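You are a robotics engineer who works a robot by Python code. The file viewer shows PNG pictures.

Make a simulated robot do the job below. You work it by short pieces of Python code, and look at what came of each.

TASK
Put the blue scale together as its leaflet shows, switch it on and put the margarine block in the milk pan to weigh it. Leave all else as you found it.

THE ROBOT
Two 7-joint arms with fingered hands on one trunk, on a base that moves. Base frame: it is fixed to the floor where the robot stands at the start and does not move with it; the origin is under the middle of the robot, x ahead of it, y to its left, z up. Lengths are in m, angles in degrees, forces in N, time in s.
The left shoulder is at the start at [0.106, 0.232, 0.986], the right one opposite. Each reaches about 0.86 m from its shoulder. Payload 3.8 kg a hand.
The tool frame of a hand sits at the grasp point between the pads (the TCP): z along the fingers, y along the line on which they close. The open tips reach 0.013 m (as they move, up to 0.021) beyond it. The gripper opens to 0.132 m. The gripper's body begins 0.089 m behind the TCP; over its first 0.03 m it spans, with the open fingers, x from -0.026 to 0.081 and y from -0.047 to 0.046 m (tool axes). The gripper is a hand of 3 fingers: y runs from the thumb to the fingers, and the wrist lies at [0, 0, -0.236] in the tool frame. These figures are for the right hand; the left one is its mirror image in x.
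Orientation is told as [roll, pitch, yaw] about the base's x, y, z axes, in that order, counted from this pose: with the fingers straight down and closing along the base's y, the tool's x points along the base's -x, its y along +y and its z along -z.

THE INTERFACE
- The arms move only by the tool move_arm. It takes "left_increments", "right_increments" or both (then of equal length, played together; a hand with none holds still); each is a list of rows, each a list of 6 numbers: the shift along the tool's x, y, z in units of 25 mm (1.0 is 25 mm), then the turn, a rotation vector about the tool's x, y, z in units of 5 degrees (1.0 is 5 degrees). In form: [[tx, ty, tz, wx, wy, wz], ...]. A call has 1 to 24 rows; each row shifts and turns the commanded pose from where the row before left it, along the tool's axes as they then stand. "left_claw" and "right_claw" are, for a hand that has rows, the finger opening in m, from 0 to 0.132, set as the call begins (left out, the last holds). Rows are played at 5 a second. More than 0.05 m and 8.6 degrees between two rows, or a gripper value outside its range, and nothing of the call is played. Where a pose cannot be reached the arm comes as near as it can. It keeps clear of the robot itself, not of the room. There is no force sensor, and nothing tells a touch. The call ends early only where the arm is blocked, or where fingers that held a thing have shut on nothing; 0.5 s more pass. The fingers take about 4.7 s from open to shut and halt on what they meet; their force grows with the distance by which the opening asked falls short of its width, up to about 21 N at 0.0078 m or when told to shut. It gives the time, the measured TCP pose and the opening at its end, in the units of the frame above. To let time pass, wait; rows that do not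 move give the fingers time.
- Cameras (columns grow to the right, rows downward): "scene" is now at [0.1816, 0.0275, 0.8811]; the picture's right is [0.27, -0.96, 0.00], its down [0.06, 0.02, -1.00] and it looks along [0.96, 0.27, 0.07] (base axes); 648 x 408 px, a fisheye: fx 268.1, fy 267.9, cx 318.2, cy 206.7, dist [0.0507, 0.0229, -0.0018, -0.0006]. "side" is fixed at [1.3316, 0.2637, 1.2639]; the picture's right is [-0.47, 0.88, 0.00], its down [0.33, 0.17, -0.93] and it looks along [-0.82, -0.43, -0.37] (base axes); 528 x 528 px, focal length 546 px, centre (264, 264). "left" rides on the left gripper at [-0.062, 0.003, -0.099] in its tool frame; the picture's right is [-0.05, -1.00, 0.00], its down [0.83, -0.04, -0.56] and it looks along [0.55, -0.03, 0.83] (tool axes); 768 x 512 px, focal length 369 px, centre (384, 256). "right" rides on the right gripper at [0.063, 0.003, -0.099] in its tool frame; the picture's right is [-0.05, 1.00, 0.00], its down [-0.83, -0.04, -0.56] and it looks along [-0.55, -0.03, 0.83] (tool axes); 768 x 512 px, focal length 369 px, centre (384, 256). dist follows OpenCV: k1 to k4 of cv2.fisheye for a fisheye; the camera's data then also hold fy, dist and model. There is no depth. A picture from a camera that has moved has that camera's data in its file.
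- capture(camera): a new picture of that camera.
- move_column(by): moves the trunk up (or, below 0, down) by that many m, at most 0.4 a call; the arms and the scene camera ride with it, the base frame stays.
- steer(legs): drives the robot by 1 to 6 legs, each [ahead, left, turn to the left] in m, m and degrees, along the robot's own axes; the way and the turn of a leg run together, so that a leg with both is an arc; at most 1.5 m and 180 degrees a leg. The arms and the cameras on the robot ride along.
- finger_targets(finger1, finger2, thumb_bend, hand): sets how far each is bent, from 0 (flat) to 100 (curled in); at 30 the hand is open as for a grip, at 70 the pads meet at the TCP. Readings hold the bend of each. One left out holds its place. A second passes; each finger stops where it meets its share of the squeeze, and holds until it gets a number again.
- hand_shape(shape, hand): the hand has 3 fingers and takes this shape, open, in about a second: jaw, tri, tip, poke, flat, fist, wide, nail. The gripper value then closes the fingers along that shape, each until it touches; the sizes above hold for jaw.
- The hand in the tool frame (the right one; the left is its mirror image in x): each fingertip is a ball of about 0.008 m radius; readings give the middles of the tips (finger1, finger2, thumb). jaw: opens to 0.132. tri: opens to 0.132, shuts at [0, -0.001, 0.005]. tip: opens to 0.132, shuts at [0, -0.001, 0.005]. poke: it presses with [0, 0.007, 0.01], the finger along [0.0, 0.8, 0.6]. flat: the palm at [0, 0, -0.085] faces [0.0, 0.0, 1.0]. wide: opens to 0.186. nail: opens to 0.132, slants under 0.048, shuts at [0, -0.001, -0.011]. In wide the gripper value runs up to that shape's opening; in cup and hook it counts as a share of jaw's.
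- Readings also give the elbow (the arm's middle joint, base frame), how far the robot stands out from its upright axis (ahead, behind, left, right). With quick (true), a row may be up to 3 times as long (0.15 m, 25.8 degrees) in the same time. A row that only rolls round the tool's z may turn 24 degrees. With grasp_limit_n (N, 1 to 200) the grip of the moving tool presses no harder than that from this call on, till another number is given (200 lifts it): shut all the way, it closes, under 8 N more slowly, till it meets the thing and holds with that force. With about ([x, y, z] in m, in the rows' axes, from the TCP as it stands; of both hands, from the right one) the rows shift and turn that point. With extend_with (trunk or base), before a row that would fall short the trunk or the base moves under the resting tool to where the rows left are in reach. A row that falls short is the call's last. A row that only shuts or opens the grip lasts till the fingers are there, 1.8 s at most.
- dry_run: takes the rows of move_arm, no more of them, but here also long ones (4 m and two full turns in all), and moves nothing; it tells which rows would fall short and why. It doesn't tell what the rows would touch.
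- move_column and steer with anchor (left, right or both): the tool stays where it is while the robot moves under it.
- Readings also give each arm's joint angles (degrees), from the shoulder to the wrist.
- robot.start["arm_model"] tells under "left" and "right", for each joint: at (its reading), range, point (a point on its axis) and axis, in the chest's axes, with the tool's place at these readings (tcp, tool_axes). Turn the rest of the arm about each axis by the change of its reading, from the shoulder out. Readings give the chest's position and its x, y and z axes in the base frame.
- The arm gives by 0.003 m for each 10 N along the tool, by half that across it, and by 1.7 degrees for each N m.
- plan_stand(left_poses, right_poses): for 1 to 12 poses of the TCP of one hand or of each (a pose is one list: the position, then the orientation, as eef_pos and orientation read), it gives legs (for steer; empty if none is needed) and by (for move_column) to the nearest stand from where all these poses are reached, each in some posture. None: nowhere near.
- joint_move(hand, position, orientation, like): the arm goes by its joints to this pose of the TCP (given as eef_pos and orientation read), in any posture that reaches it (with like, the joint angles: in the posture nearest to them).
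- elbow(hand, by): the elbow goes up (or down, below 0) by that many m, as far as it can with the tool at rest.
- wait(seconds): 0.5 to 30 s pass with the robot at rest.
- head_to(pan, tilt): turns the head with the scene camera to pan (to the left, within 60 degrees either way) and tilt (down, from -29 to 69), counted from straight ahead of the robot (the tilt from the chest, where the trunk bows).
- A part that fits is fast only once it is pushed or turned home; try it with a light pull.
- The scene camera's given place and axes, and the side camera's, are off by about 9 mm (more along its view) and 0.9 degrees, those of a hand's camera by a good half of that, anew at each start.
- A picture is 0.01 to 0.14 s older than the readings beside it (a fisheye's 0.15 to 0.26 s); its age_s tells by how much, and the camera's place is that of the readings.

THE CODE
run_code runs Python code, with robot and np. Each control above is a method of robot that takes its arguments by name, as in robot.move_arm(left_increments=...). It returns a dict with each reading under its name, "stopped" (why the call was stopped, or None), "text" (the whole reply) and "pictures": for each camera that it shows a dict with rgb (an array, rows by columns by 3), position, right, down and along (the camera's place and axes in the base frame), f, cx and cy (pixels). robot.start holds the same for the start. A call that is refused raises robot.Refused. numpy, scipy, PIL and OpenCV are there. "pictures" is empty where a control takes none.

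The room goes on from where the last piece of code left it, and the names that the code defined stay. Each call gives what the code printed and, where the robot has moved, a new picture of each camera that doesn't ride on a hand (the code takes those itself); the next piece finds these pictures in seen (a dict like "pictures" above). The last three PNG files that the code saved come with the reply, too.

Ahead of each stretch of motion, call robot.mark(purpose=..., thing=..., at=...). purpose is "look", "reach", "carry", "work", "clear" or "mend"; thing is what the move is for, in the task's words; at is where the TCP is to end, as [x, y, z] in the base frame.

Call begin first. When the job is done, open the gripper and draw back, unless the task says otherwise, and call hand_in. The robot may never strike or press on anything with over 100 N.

Request:
begin()

```text
The code runs in /workdir/runs/start0.
time: 0.0
left_eef_pos: [0.4285, 0.0971, 1.006]
left_orientation: [0.0, 0.0, 0.0]
left_opening: 0.1318
left_shape: jaw
left_bend: [30.0, 30.0, 30.0]
left_fingertips: [[-0.0114, 0.074, 0.0052], [0.0123, 0.0736, 0.0047], [0.0003, -0.0749, 0.0044]]
left_joint angles: [137.5, 58.2, -54.6, 102.9, -62.3, 115.2, -4.6]
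left_elbow: [0.3796, 0.3593, 1.1013]
right_eef_pos: [0.3802, -0.2183, 1.0812]
right_orientation: [0.0, -0.1, 0.1]
right_opening: 0.1319
right_shape: jaw
right_bend: [30.0, 30.0, 30.0]
right_fingertips: [[0.012, 0.0744, 0.0046], [-0.012, 0.0742, 0.0039], [0.0013, -0.0751, 0.0037]]
right_joint angles: [166.9, 82.2, -82.6, 104.7, 133.5, -115.2, -22.7]
right_elbow: [0.262, -0.4536, 1.1722]
trunk travel left (down, up): [-0.273, 0.208]
robot x, y, heading: [0.0002, -0.0005, 0.0]
stands out: [0.516, 0.294, 0.428, 0.518]
chest position: [0.0595, 0.0013, 0.9765]
chest axes: [[0.8288, 0.0, -0.5596], [0.0, 1.0, 0.0], [0.5596, 0.0, 0.8288]]
head pan, tilt: [15.8, -3.9]
at 0 s; pictures: scene, side
```

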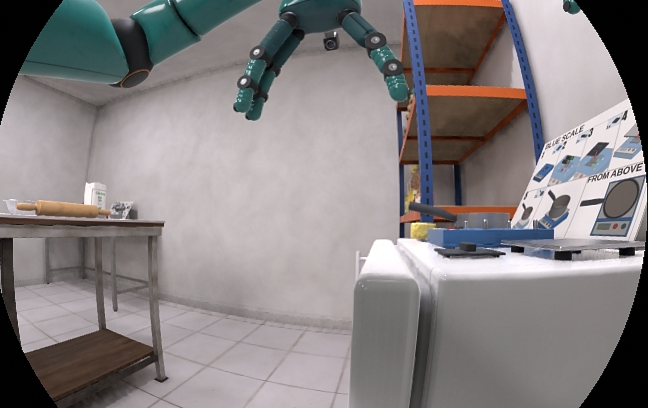

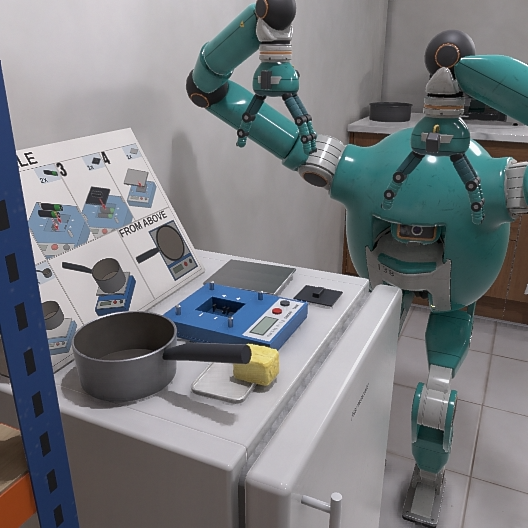

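```python
from PIL import Image
import cv2, json
print(robot.start.keys())
print(robot.start['arm_model'])
def save(p,name,scale=1,crop=None):
    im=Image.fromarray(np.asarray(p['rgb']).astype(np.uint8))
    if crop: im=im.crop(crop)
    if scale!=1: im=im.resize((int(im.width*scale),int(im.height*scale)),Image.LANCZOS)
    im.save(name)
pics={}
for c in ['right','left','side','scene']:
    r=robot.capture(camera=c)
    pics[c]=r['pictures'][c]
    print(c,{k:v for k,v in pics[c].items() if k!='rgb'})
save(pics['right'],'r.png',1.5);save(pics['left'],'l.png',1.5);save(pics['side'],'s.png',3,(0,110,400,440))
```

```text
dict_keys(['stopped', 'text', 'time', 'left_eef_pos', 'left_orientation', 'left_opening', 'left_shape', 'left_bend', 'left_fingertips', 'left_joint angles', 'left_elbow', 'right_eef_pos', 'right_orientation', 'right_opening', 'right_shape', 'right_bend', 'right_fingertips', 'right_joint angles', 'right_elbow', 'trunk travel left (down, up)', 'robot x, y, heading', 'stands out', 'chest position', 'chest axes', 'head pan, tilt', 'pictures', 'arm_model'])
{'left': {'at': [137.49, 58.24, -54.6, 102.88, -62.27, 115.16, -4.64], 'range': [[-66.0, 170.0], [-23.0, 147.0], [-147.0, 147.0], [2.0, 144.0], [-164.0, 164.0], [-115.0, 115.0], [-172.0, 172.0]], 'point': [[0.02, 0.1739, 0.0], [0.0338, 0.2324, 0.0339], [0.0831, 0.2772, 0.104], [0.1961, 0.3575, 0.2845], [0.1935, 0.2796, 0.3466], [0.1576, 0.097, 0.4262], [0.1884, 0.097, 0.3806]], 'axis': [[0.0, -0.9553, -0.2955], [-0.7372, -0.1997, 0.6455], [-0.5095, -0.4632, -0.7252], [0.858, -0.3375, -0.3873], [0.1772, 0.9021, -0.3934], [0.826, 0.081, 0.5578], [-0.5596, 0.0001, 0.8288]], 'slides': [False, False, False, False, False, False, False], 'tcp': [0.2899, 0.097, 0.2304], 'tool_axes': [[-0.8288, -0.0001, -0.5596], [-0.0001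, 1.0, -0.0001], [0.5596, -0.0001, -0.8288]]}, 'right': {'at': [166.86, 82.17, -82.58, 104.71, 133.46, -115.17, -22.71], 'range': [[-66.0, 170.0], [-23.0, 147.0], [-147.0, 147.0], [2.0, 144.0], [-164.0, 164.0], [-115.0, 115.0], [-172.0, 172.0]], 'point': [[0.02, -0.1739, 0.0], [0.0246, -0.231, 0.0385], [0.0339, -0.303, 0.1024], [0.058, -0.4511, 0.2735], [0.0662, -0.3879, 0.3502], [0.0767, -0.2189, 0.4611], [0.1075, -0.2189, 0.4155]], 'axis': [[0.0, -0.9553, 0.2955], [0.9738, -0.0672, -0.2172], [0.0962, -0.744, 0.6612], [-0.9923, -0.0192, 0.1227], [0.0517, 0.8349, 0.548], [0.7645, -0.3861, 0.5162], [0.5596, 0.0, -0.8287]], 'slides': [False, False, False, False, False, False, False], 'tcp': [0.2089, -0.2189, 0.2652], 'tool_axes': [[-0.8287, 0.0, -0.5596], [0.0, 1.0, 0.0], [0.5596, 0.0, -0.8287]]}}
right {'position': array([ 0.3193, -0.216 ,  1.1801]), 'right': array([5.210e-02, 9.986e-01, 7.000e-04]), 'down': array([ 0.8298, -0.0436,  0.5564]), 'along': array([ 0.5556, -0.0283, -0.8309]), 'f': 369.4, 'cx': 384.0, 'cy': 256.0, 'age_s': 0.05}
left {'position': array([0.4899, 0.1012, 1.105 ]), 'right': array([ 5.210e-02, -9.986e-01, -5.000e-04]), 'down': array([-0.8303, -0.0436,  0.5556]), 'along': array([-0.5548, -0.0285, -0.8314]), 'f': 369.4, 'cx': 384.0, 'cy': 256.0, 'age_s': 0.03}
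side {'position': array([1.3316, 0.2637, 1.2639]), 'right': array([-0.4671,  0.8842,  0.    ]), 'down': array([ 0.3269,  0.1727, -0.9291]), 'along': array([-0.8215, -0.434 , -0.3697]), 'f': 546.2, 'cx': 264.0, 'cy': 264.0, 'age_s': 0.025}
scene {'position': array([0.1816, 0.0275, 0.8811]), 'right': array([ 0.2726, -0.9621,  0.    ]), 'down': array([ 0.0648,  0.0184, -0.9977]), 'along': array([0.9599, 0.272 , 0.0674]), 'f': 268.1, 'cx': 318.2, 'cy': 206.7, 'fy': 267.9, 'dist': array([ 0.0507,  0.0229, -0.0018, -0.0006]), 'model': 'fisheye', 'age_s': 0.21}
at 0 s; pictures: r.png, l.png, s.png
```

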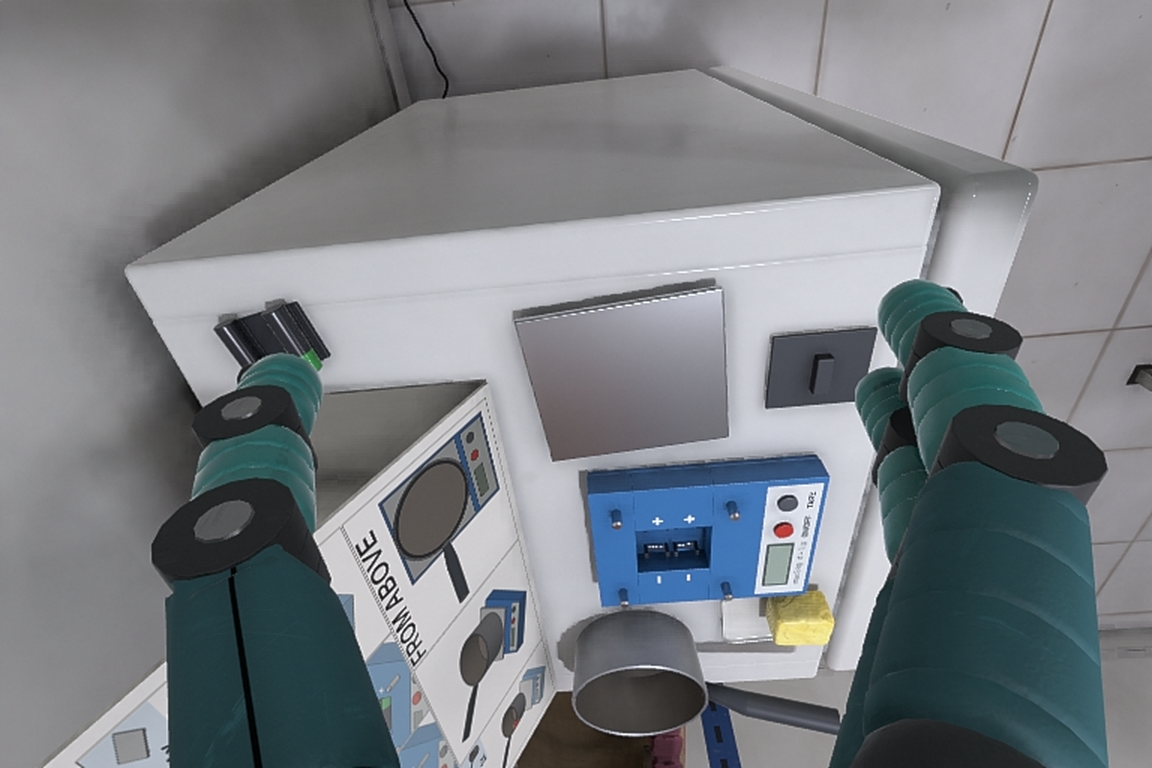

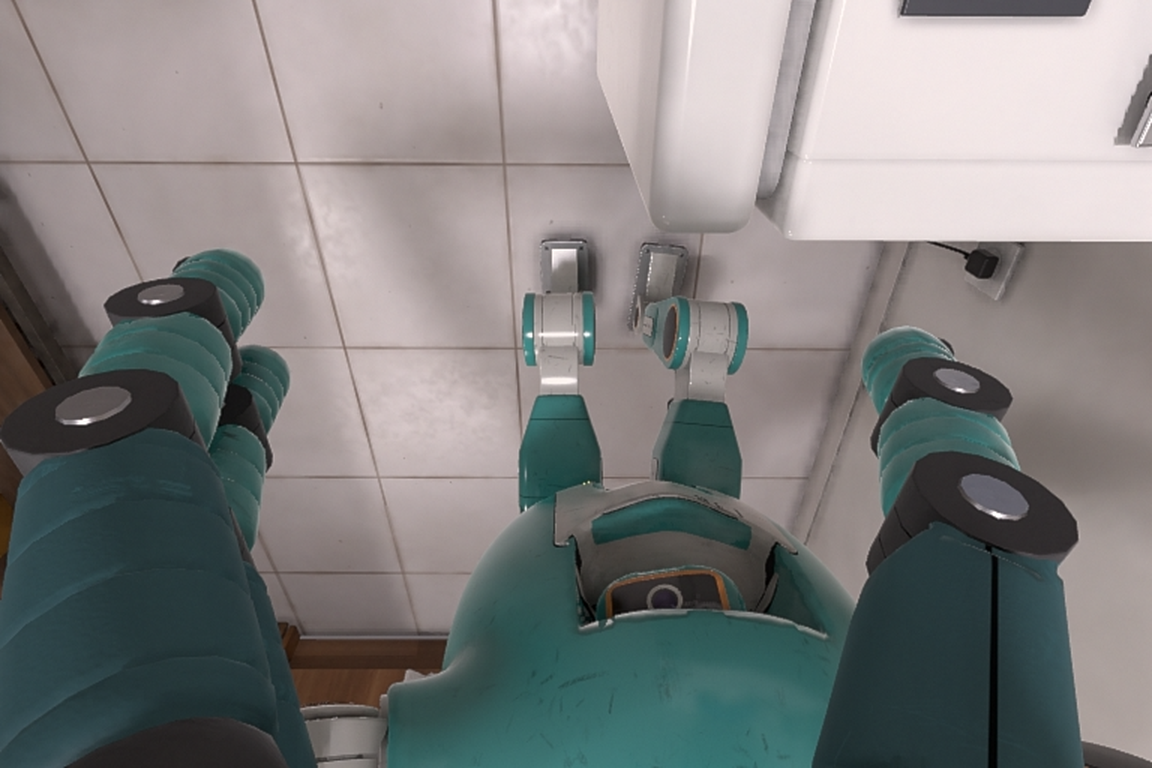

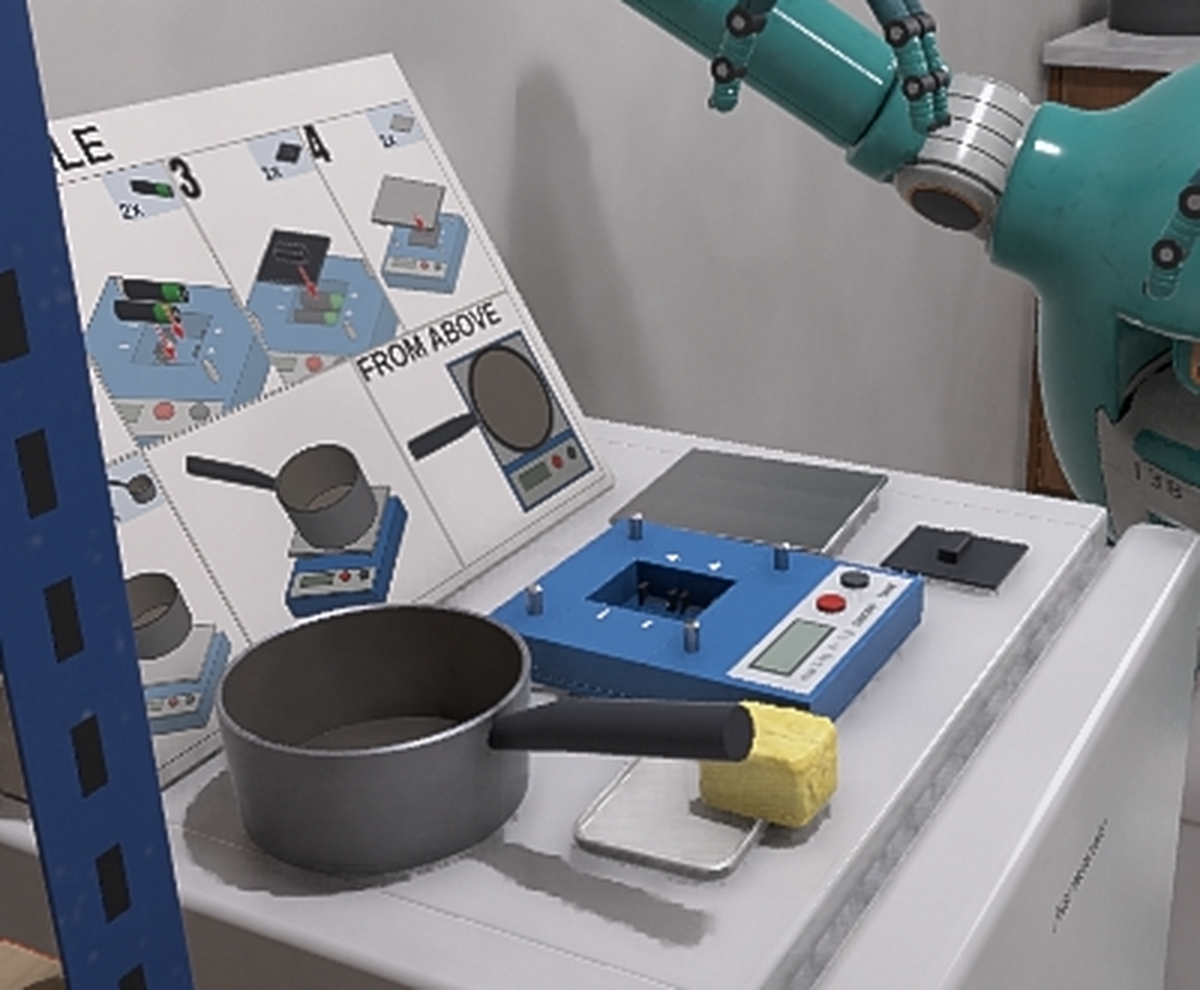

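```python
save(pics['scene'],'a.png',6,(470,80,648,270))
save(pics['right'],'b.png',4,(0,240,400,512))
save(pics['right'],'c.png',4,(320,160,620,512))
```

```text
at 0 s; pictures: a.png, b.png, c.png
```

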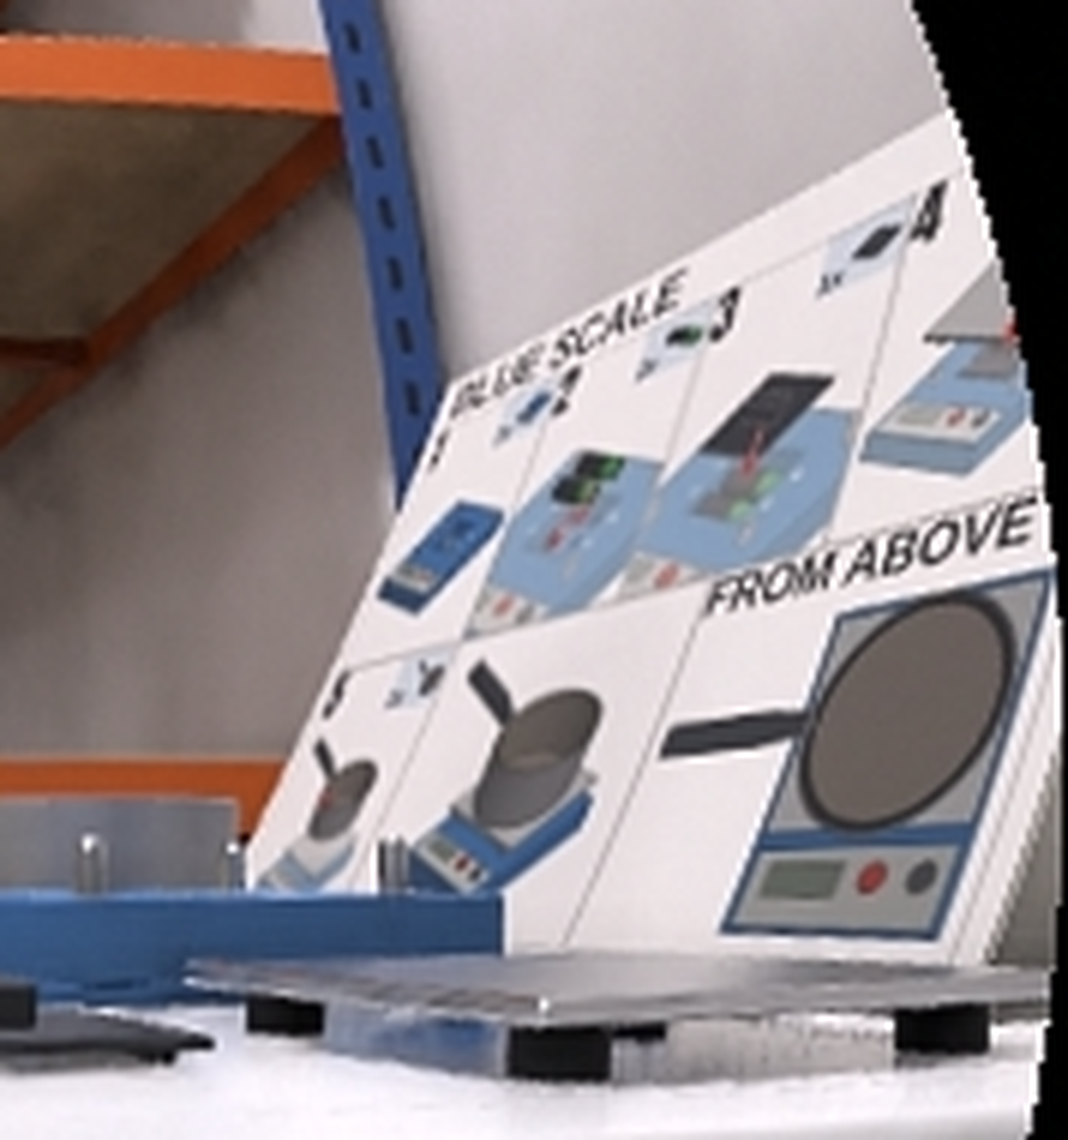

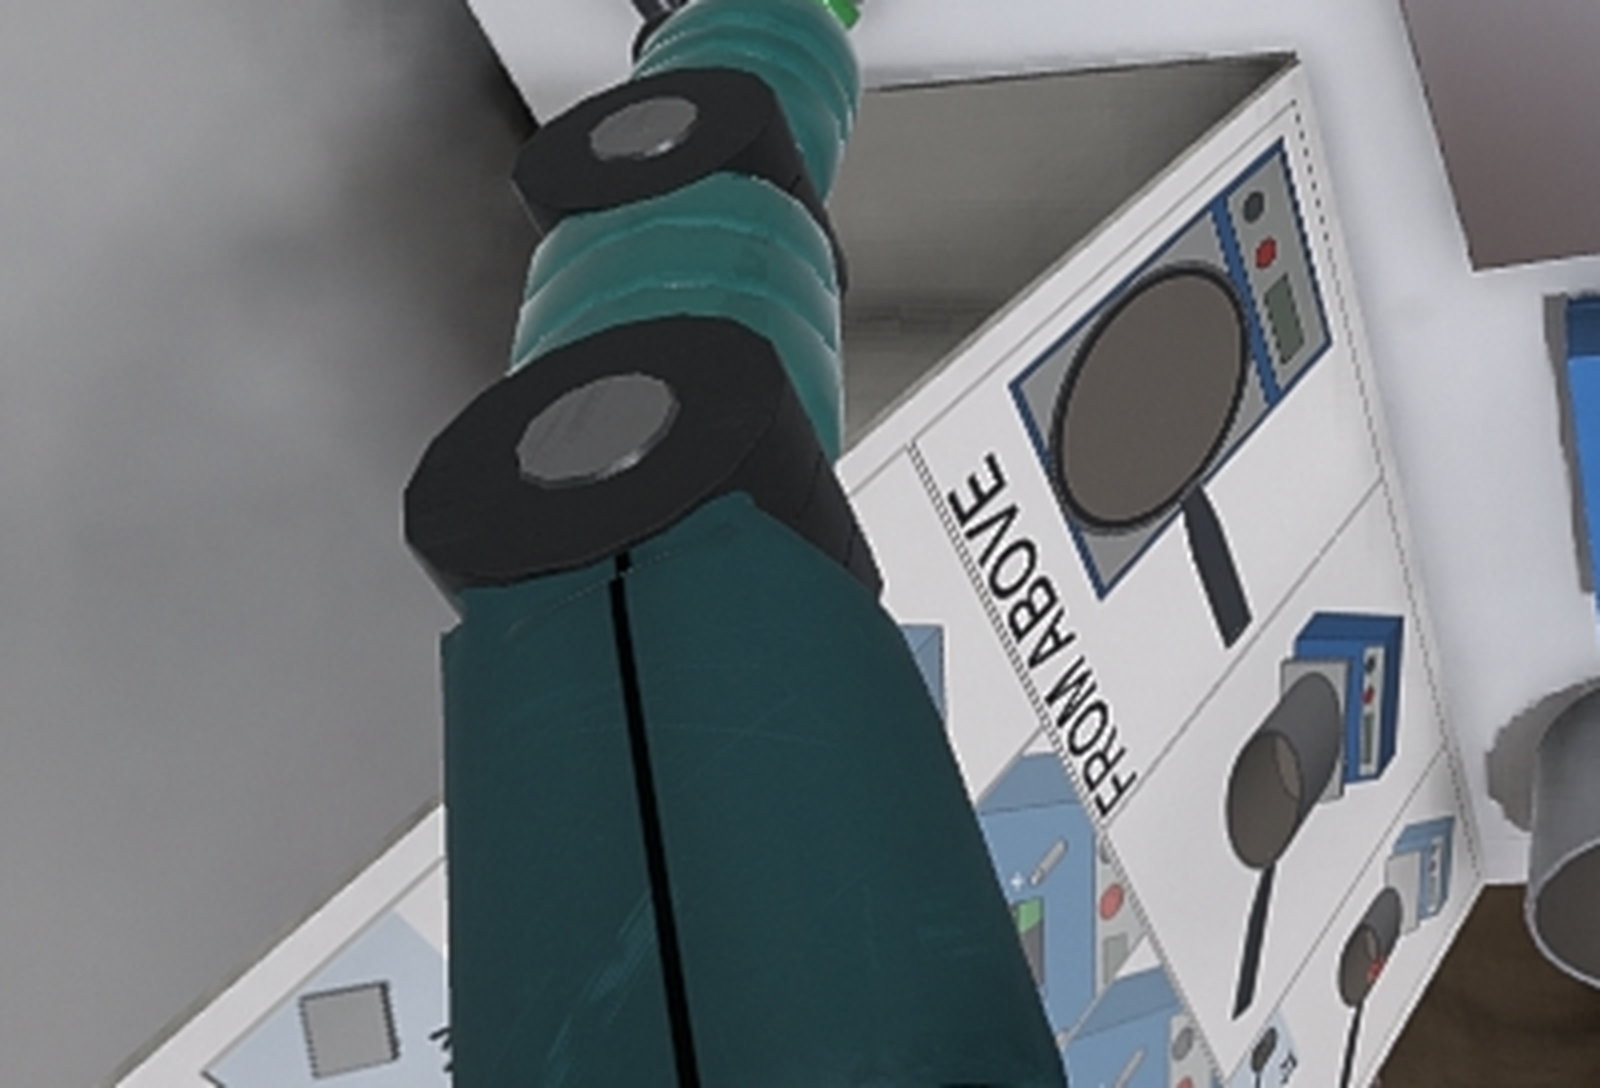

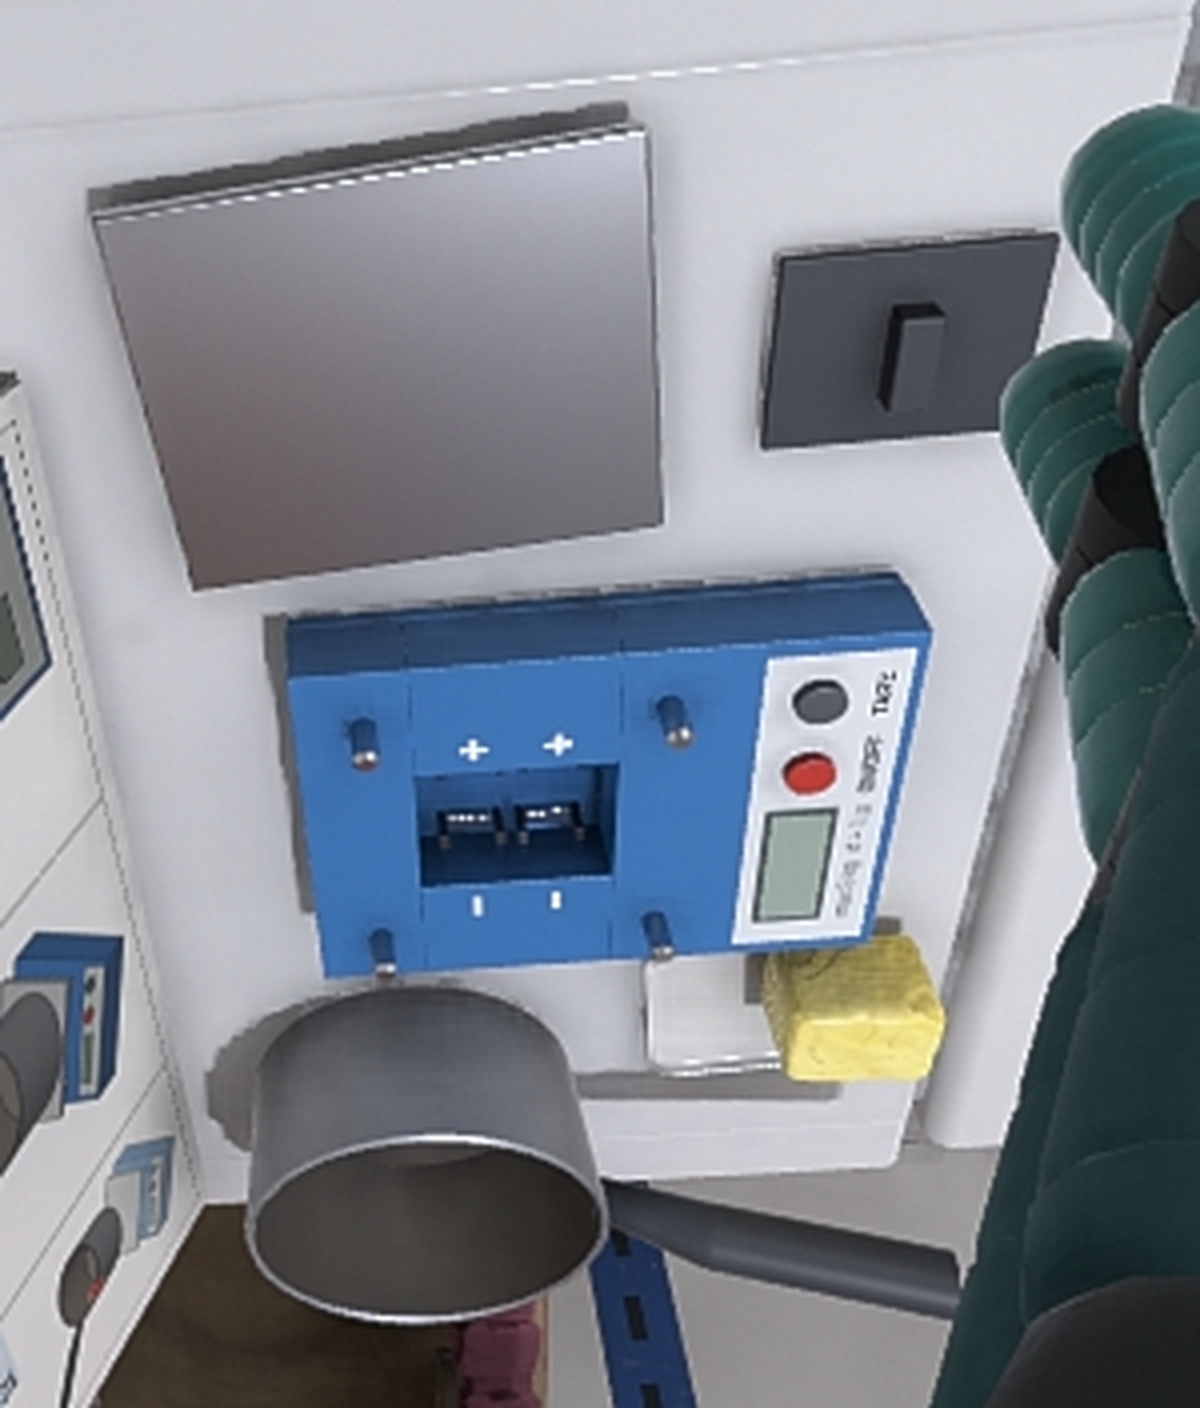

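```python
from scipy.spatial.transform import Rotation as Rot
np.set_printoptions(precision=4,suppress=True,linewidth=150)
def ray(p,u,v):
    if p.get('model')=='fisheye':
        K=np.array([[p['f'],0,p['cx']],[0,p['fy'],p['cy']],[0,0,1]])
        xd=(u-p['cx'])/p['f']; yd=(v-p['cy'])/p['fy']; td=np.hypot(xd,yd); t=td; k=p['dist']
        for _ in range(30):
            t=t-(t*(1+k[0]*t**2+k[1]*t**4+k[2]*t**6+k[3]*t**8)-td)/(1+3*k[0]*t**2+5*k[1]*t**4+7*k[2]*t**6+9*k[3]*t**8)
        d=np.sin(t)*(xd*p['right']+yd*p['down'])/max(td,1e-9)+np.cos(t)*p['along']
    else:
        d=(u-p['cx'])/p['f']*p['right']+(v-p['cy'])/p['f']*p['down']+p['along']
    return np.array(p['position']),d/np.linalg.norm(d)
def onz(p,u,v,z):
    o,d=ray(p,u,v); return o+d*(z-o[2])/d[2]
def proj(p,X):
    d=np.array(X)-p['position']; x,y,z=d@p['right'],d@p['down'],d@p['along']
    if p.get('model')=='fisheye':
        r=np.hypot(x,y); t=np.arctan2(r,z); k=p['dist']; td=t*(1+k[0]*t**2+k[1]*t**4+k[2]*t**6+k[3]*t**8)
        return np.array([p['cx']+p['f']*td*x/r,p['cy']+p['fy']*td*y/r])
    return np.array([p['cx']+p['f']*x/z,p['cy']+p['f']*y/z])
def tri(obs):
    A=np.zeros((3,3));b=np.zeros(3);R=[]
    for p,u,v in obs:
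        o,d=ray(p,u,v);M=np.eye(3)-np.outer(d,d);A+=M;b+=M@o;R.append((o,M))
    X=np.linalg.solve(A,b)
    return X,np.array([np.linalg.norm(M@(X-o)) for o,M in R])
R0=pics['right'];S0=pics['side'];C0=pics['scene'];L0=pics['left']
c=lambda x,y:(R0,320+x/4,160+y/4)
s=lambda x,y:(S0,x/3,110+y/3)
for n,a,b in [('red',c(809,773),s(831,602)),('tare',c(820,702),s(854,578)),('pin--',c(366,760),s(636,517)),('pin-+',c(680,737),s(781,546)),('pin+-',c(385,968),s(534,588)),('pin++',c(662,950),s(691,624)),
 ('plate1',c(95,218),s(695,449)),('plate2',c(646,130),s(886,475)),('plate3',c(191,590),s(612,517)),('cover1',c(778,257),s(920,525)),('cover2',c(1058,235),s(1028,543)),('cover3',c(762,449),s(882,565)),
 ('basecorner',c(931,632),s(921,577)),('well1',c(416,775),s(636,561)),('well2',c(619,763),s(739,581)),('well3',c(421,887),s(585,599))]:
    print(n,*tri([a,b]))
for n,u,v in [('fr corner',938/1.5,185/1.5),('fr corner2',125/1.5,267/1.5),('bat',290/1.5,330/1.5),('bat2',255/1.5,340/1.5),('leaflet',487/1.5,381/1.5),('leaflet2',555/1.5,690/1.5),('far',818/1.5,675/1.5)]:
    print(n,onz(R0,u,v,0.845))
save(R0,'c.png',8,(120,170,260,280))
```

```text
red [ 0.6578 -0.0717  0.8875] [0.0017 0.0017]
tare [ 0.6282 -0.0732  0.8881] [0.0019 0.0019]
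pin-- [ 0.6342 -0.2022  0.8988] [0.0005 0.0005]
pin-+ [ 0.6293 -0.1151  0.8982] [0.001 0.001]
pin+- [ 0.7322 -0.1984  0.8976] [0.0021 0.0021]
pin++ [ 0.7268 -0.111   0.8968] [0.0003 0.0003]
plate1 [ 0.4754 -0.261   0.8744] [0.0003 0.0003]
plate2 [ 0.4591 -0.1333  0.8742] [0.0027 0.0027]
plate3 [ 0.5919 -0.248   0.8733] [0.0001 0.0001]
cover1 [ 0.499  -0.0937  0.8634] [0.0042 0.0042]
cover2 [ 0.4964 -0.0264  0.8639] [0.0047 0.0047]
cover3 [ 0.5582 -0.0903  0.8626] [0.0032 0.0032]
basecorner [ 0.6059 -0.0452  0.8852] [0.0027 0.0027]
well1 [ 0.6575 -0.1873  0.8847] [0.0009 0.0009]
well2 [ 0.6537 -0.1271  0.8852] [0.0008 0.0008]
well3 [ 0.7088 -0.1853  0.8847] [0.001 0.001]
fr corner [ 0.4142 -0.0079  0.845 ]
fr corner2 [ 0.4386 -0.5098  0.845 ]
bat [ 0.4888 -0.4202  0.845 ]
bat2 [ 0.4952 -0.4469  0.845 ]
leaflet [ 0.5374 -0.2917  0.845 ]
leaflet2 [ 0.9668 -0.2737  0.845 ]
far [0.9505 0.0236 0.845 ]
at 0 s; pictures: c.png
```

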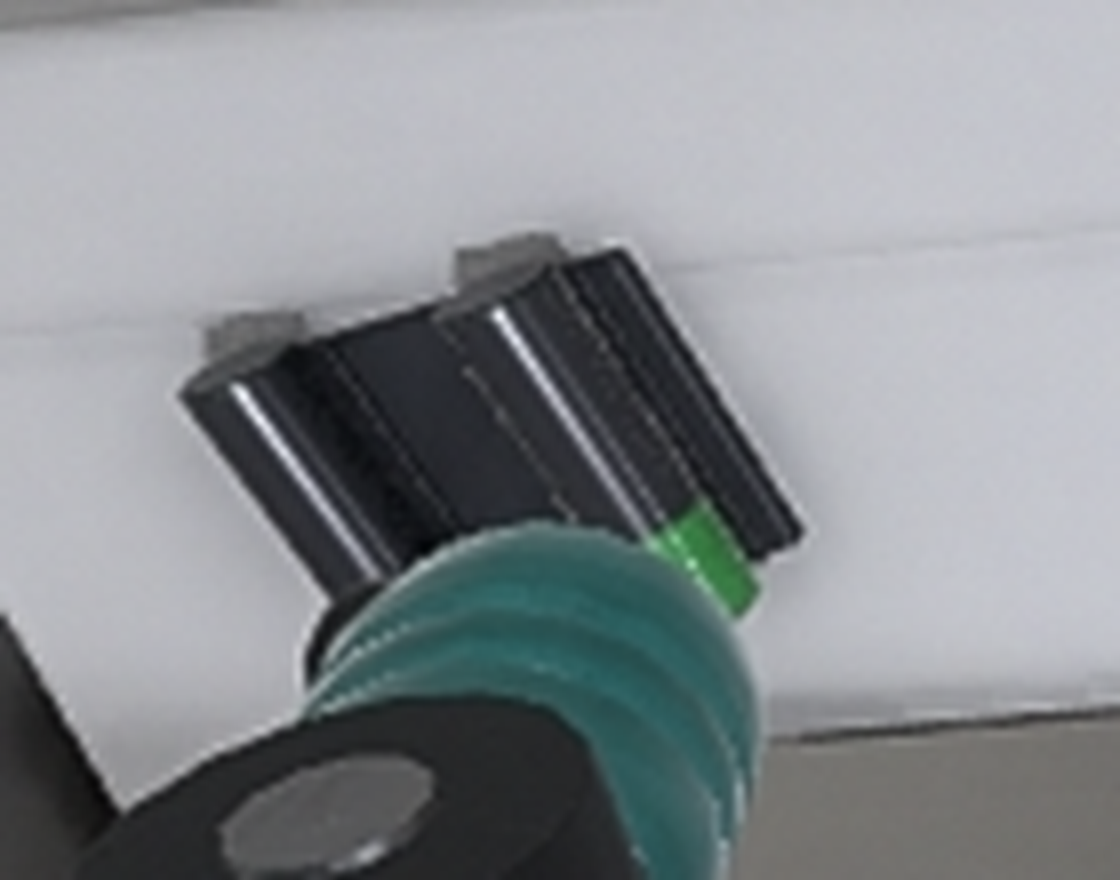

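```python
robot.mark(purpose='look',thing='leaflet and scale parts',at=[0.3802,-0.2183,1.0812])
r=robot.head_to(pan=-30,tilt=0)
print(r['text'])
C1=robot.capture(camera='scene')['pictures']['scene']
print({k:v for k,v in C1.items() if k!='rgb'})
save(C1,'a.png',5,(170,70,500,280))
```

```text
time: 1.5
left_eef_pos: [0.4285, 0.0971, 1.006]
left_orientation: [0.0, 0.0, 0.0]
left_opening: 0.1318
left_shape: jaw
left_bend: [30.0, 30.0, 30.0]
left_fingertips: [[-0.0114, 0.074, 0.0052], [0.0123, 0.0736, 0.0047], [0.0003, -0.0749, 0.0044]]
left_joint angles: [137.5, 58.2, -54.6, 102.9, -62.3, 115.2, -4.6]
left_elbow: [0.3796, 0.3593, 1.1013]
right_eef_pos: [0.3802, -0.2183, 1.0812]
right_orientation: [0.0, -0.1, 0.1]
right_opening: 0.1319
right_shape: jaw
right_bend: [30.0, 30.0, 30.0]
right_fingertips: [[0.012, 0.0744, 0.0046], [-0.012, 0.0742, 0.0039], [0.0013, -0.0751, 0.0037]]
right_joint angles: [166.9, 82.2, -82.6, 104.7, 133.5, -115.2, -22.7]
right_elbow: [0.262, -0.4536, 1.1722]
trunk travel left (down, up): [-0.273, 0.208]
robot x, y, heading: [0.0002, -0.0005, 0.0]
stands out: [0.516, 0.294, 0.428, 0.518]
chest position: [0.0595, 0.0013, 0.9765]
chest axes: [[0.8288, 0.0, -0.5596], [0.0, 1.0, 0.0], [0.5596, 0.0, 0.8288]]
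head pan, tilt: [-30.0, 0.0]
{'position': array([ 0.1735, -0.0514,  0.8742]), 'right': array([-0.5001, -0.866 ,  0.    ]), 'down': array([ 0.,  0., -1.]), 'along': array([ 0.866 , -0.5001,  0.    ]), 'f': 268.1, 'cx': 318.2, 'cy': 206.7, 'fy': 267.9, 'dist': array([ 0.0507,  0.0229, -0.0018, -0.0006]), 'model': 'fisheye', 'age_s': 0.234}
at 2 s; pictures: scene, side, a.png
```

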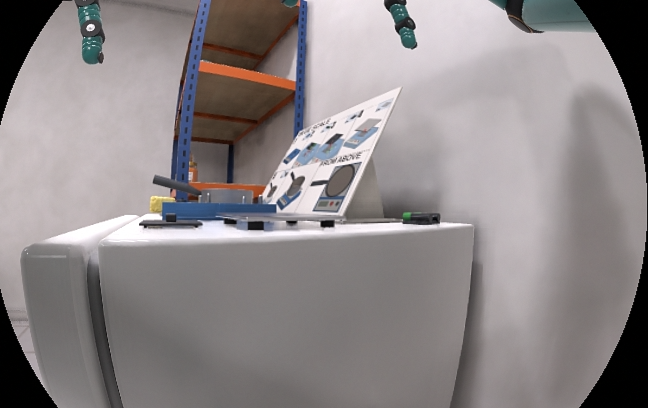

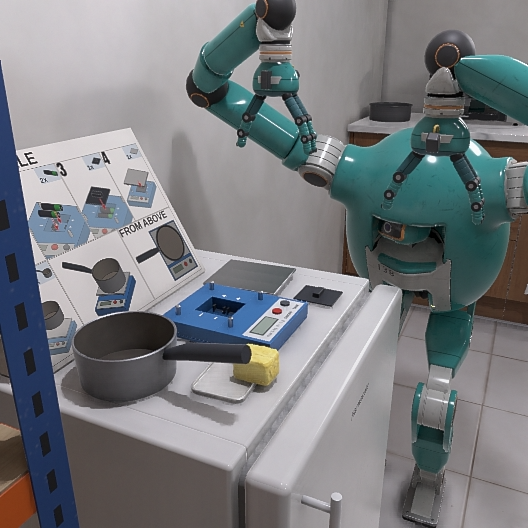

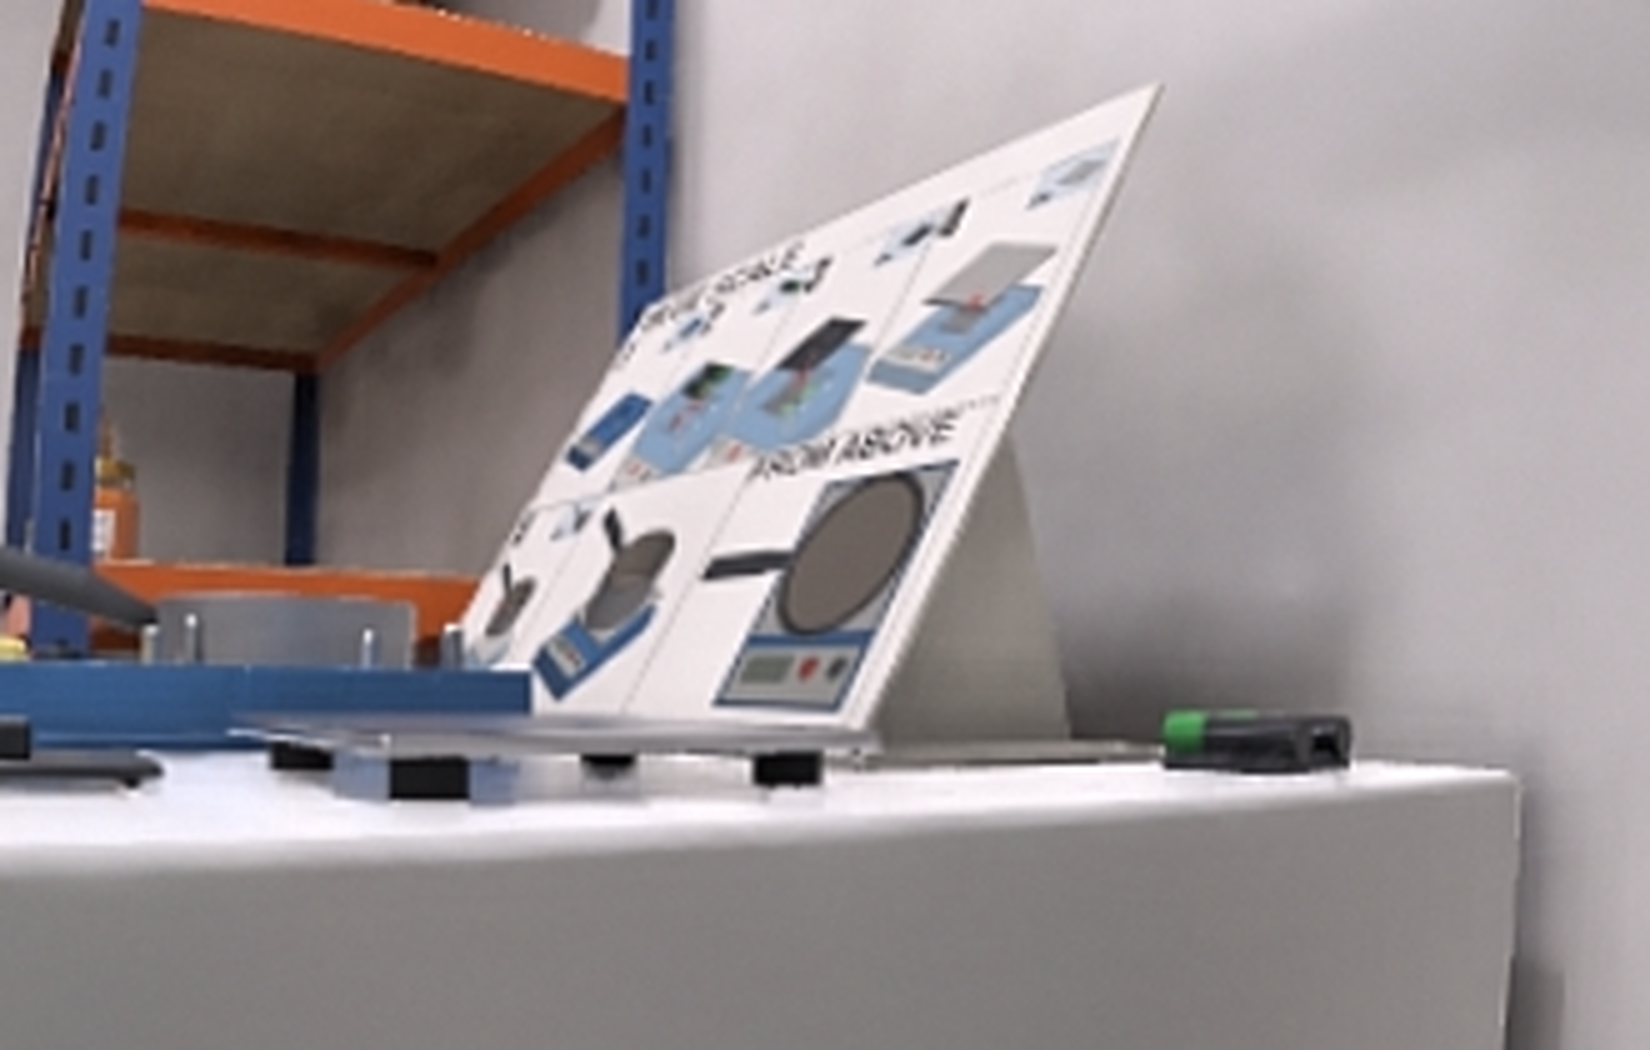

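```python
def cap(c,n=4):
    ps=[robot.capture(camera=c)['pictures'][c] for _ in range(n)]
    p=dict(ps[-1]); p['rgb']=np.mean([q['rgb'].astype(float) for q in ps],0); return p
def zoom(p,name,crop,scale,gamma=1.0,grid=None,pts=None):
    a=(np.clip(np.asarray(p['rgb'],float)/255,0,1)**gamma*255).astype(np.uint8)
    im=Image.fromarray(a).crop(crop); im=im.resize((int(im.width*scale),int(im.height*scale)),Image.BICUBIC)
    a=np.array(im)
    if pts is not None:
        for q in pts:
            cv2.circle(a,(int(round((q[0]-crop[0])*scale)),int(round((q[1]-crop[1])*scale))),3,(255,0,0),-1)
    Image.fromarray(a).save(name)
R0=cap('right');S0=cap('side');C1=cap('scene')
zoom(R0,'a.png',(405,330,495,400),14,0.6)
zoom(S0,'b.png',(170,275,270,335),14,0.6)
zoom(C1,'c.png',(130,180,350,245),7,0.7)
print(robot.capture(camera='side')['text'])
```

```text
taken
at 2 s; pictures: a.png, b.png, c.png
```

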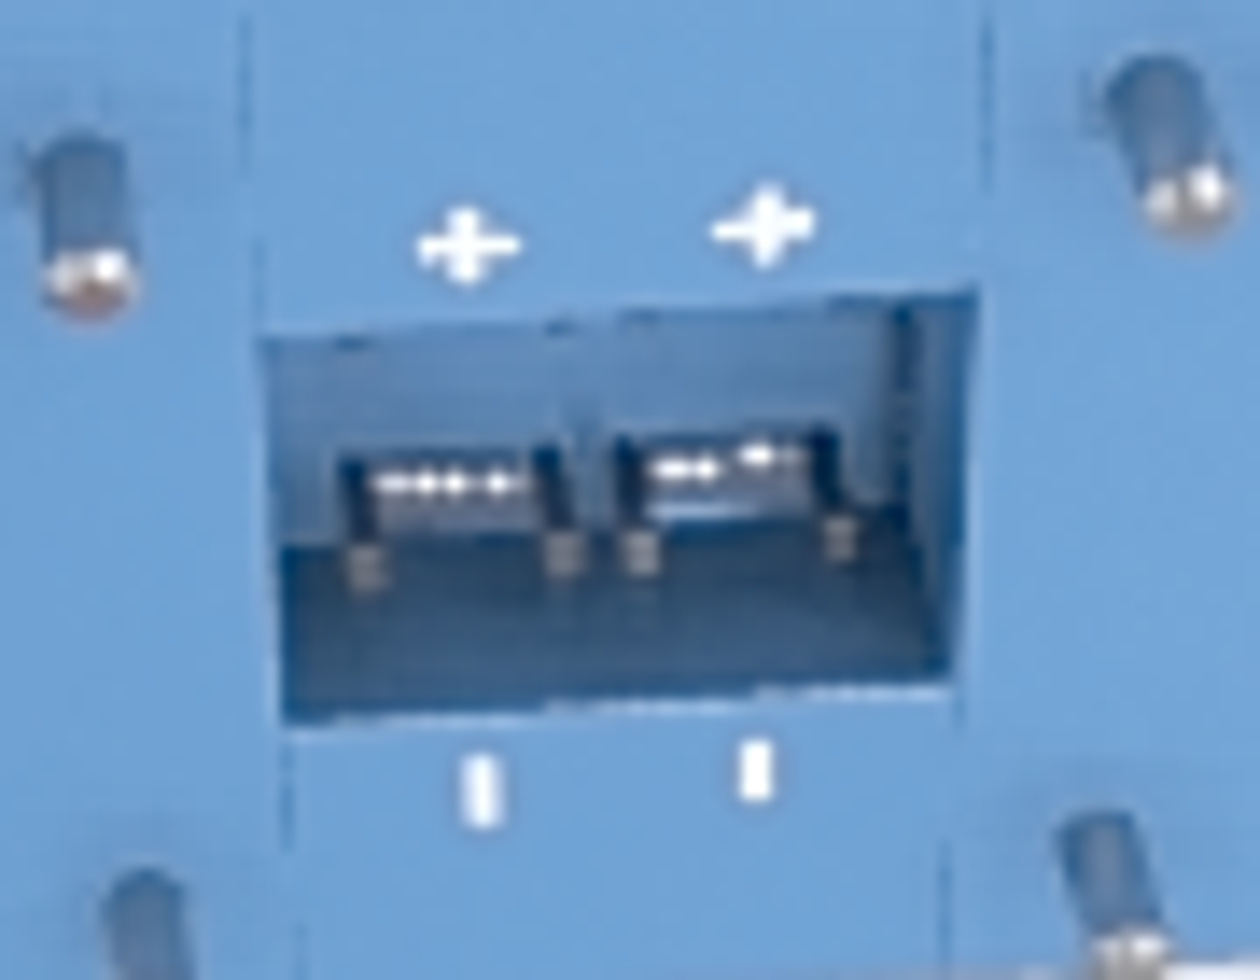

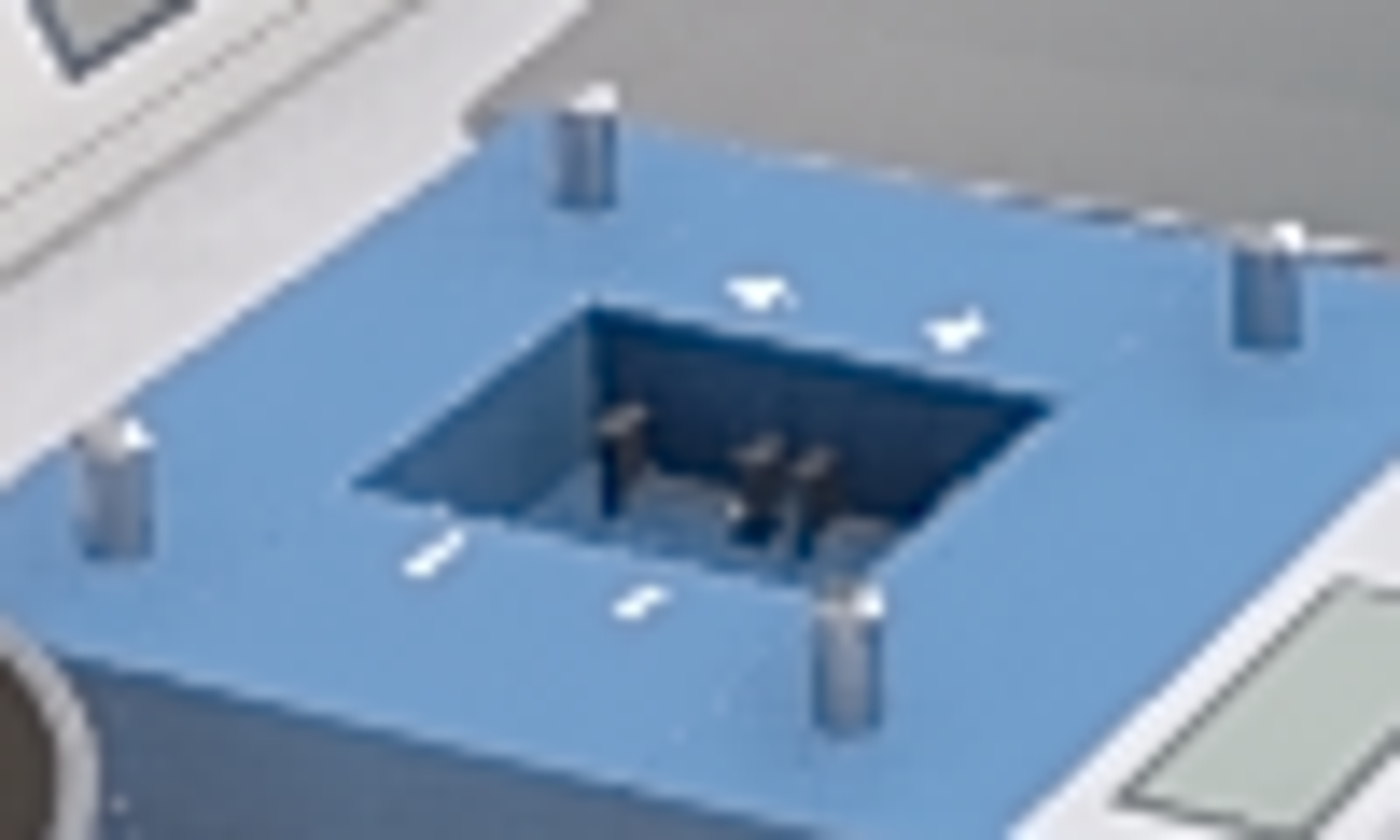

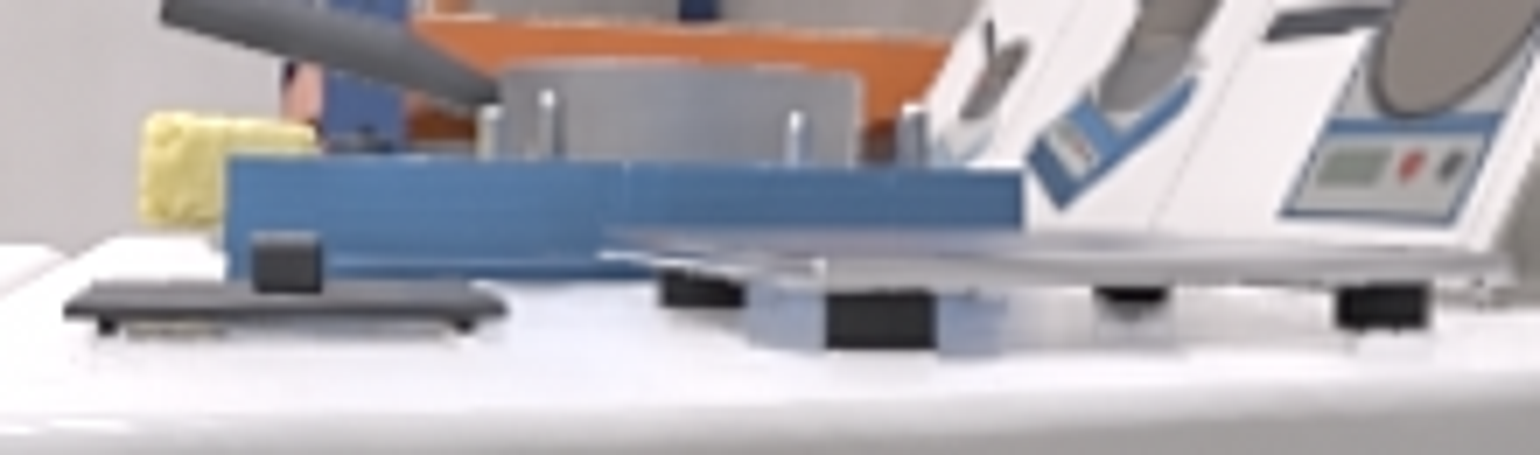

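```python
from scipy.optimize import least_squares
RB=np.diag([-1.,1,-1])
def ori2R(o): return Rot.from_euler('xyz',o,degrees=True).as_matrix()@RB
def R2ori(R): return Rot.from_matrix(R@RB.T).as_euler('xyz',degrees=True)
AM=robot.start['arm_model']
def fk(hand,q,chest_p,chest_ax,allp=False):
    m=AM[hand];R=np.eye(3);t=np.zeros(3);P=[]
    for i in range(7):
        a=np.array(m['axis'][i]);a=a/np.linalg.norm(a);p=np.array(m['point'][i])
        P.append(R@p+t)
        Ri=Rot.from_rotvec(a*np.radians(q[i]-m['at'][i])).as_matrix()
        t=R@(p-Ri@p)+t;R=R@Ri
    Cx=np.array(chest_ax).T
    pos=Cx@(R@np.array(m['tcp'])+t)+chest_p
    RR=Cx@R@np.array(m['tool_axes']).T
    if allp: return pos,RR,np.array([Cx@p+chest_p for p in P])
    return pos,RR
st=r
print(fk('right',st['right_joint angles'],np.array(st['chest position']),st['chest axes'],True))
# pan, margarine, leaflet
cc=lambda x,y:(C1,170+x/5,70+y/5)
print('leaf top',tri([cc(1162,83),s(390,54)]))
print('leaf bot',tri([(R0,487/1.5,381/1.5),s(612,484)]))
print('pan rim c',tri([c(428,1230),s(373,680)]))
print('handle root',tri([c(607,1205),s(497,735)]))
print('marg top',tri([c(865,1050),s(780,728)]))
print('handle end',tri([(C1,130+165/7,180+5/7),s(738,733)]))
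for z in (0.87,):
  print(onz(R0,120+500/8,170+295/8,z),onz(R0,120+715/8,170+615/8,z),onz(R0,120+240/8,170+372/8,z))
poses=[[0.48,-0.41,0.875,0,0,-10],[0.683,-0.168,0.885,0,0,183],[0.528,-0.058,0.875,0,0,0],[0.683,-0.156,0.90,0,0,0],[0.525,-0.19,0.88,0,0,85]]
print(robot.plan_stand(right_poses=poses)['text'])
print(robot.plan_stand(right_poses=poses+[[0.82,-0.03,0.89,0,0,0],[0.87,-0.05,0.94,0,0,90]])['text'])
```

```text
(array([ 0.3808, -0.2178,  1.0796]), array([[-1.    ,  0.0004, -0.0003],
       [ 0.0004,  1.    ,  0.0002],
       [ 0.0003,  0.0002, -1.    ]]), array([[ 0.0761, -0.1726,  0.9653],
       [ 0.1014, -0.2297,  0.9947],
       [ 0.1448, -0.3017,  1.0424],
       [ 0.2604, -0.4499,  1.1707],
       [ 0.3102, -0.3868,  1.2298],
       [ 0.381 , -0.2178,  1.3159],
       [ 0.381 , -0.2178,  1.2609]]))
leaf top (array([ 0.5211, -0.4504,  1.1205]), array([0.0012, 0.0012]))
leaf bot (array([ 0.5274, -0.2896,  0.8621]), array([0.0019, 0.0019]))
pan rim c (array([ 0.8643, -0.1852,  0.9129]), array([0.0029, 0.0029]))
handle root (array([ 0.8646, -0.12  ,  0.9049]), array([0.002, 0.002]))
marg top (array([ 0.7878, -0.0333,  0.8933]), array([0.0034, 0.0034]))
handle end (array([0.8696, 0.0002, 0.9396]), array([0.0045, 0.0045]))
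[ 0.4621 -0.4103  0.87  ] [ 0.5066 -0.3992  0.87  ] [ 0.4703 -0.4444  0.87  ]
legs: [[0.075, 0.0, 0.0], [0.0, 0.0, 15.0]]
by: 0.0
legs: [[0.15, 0.225, 0.0], [0.0, 0.0, 30.0]]
by: 0.0
at 2 s; pictures: scene, side
```

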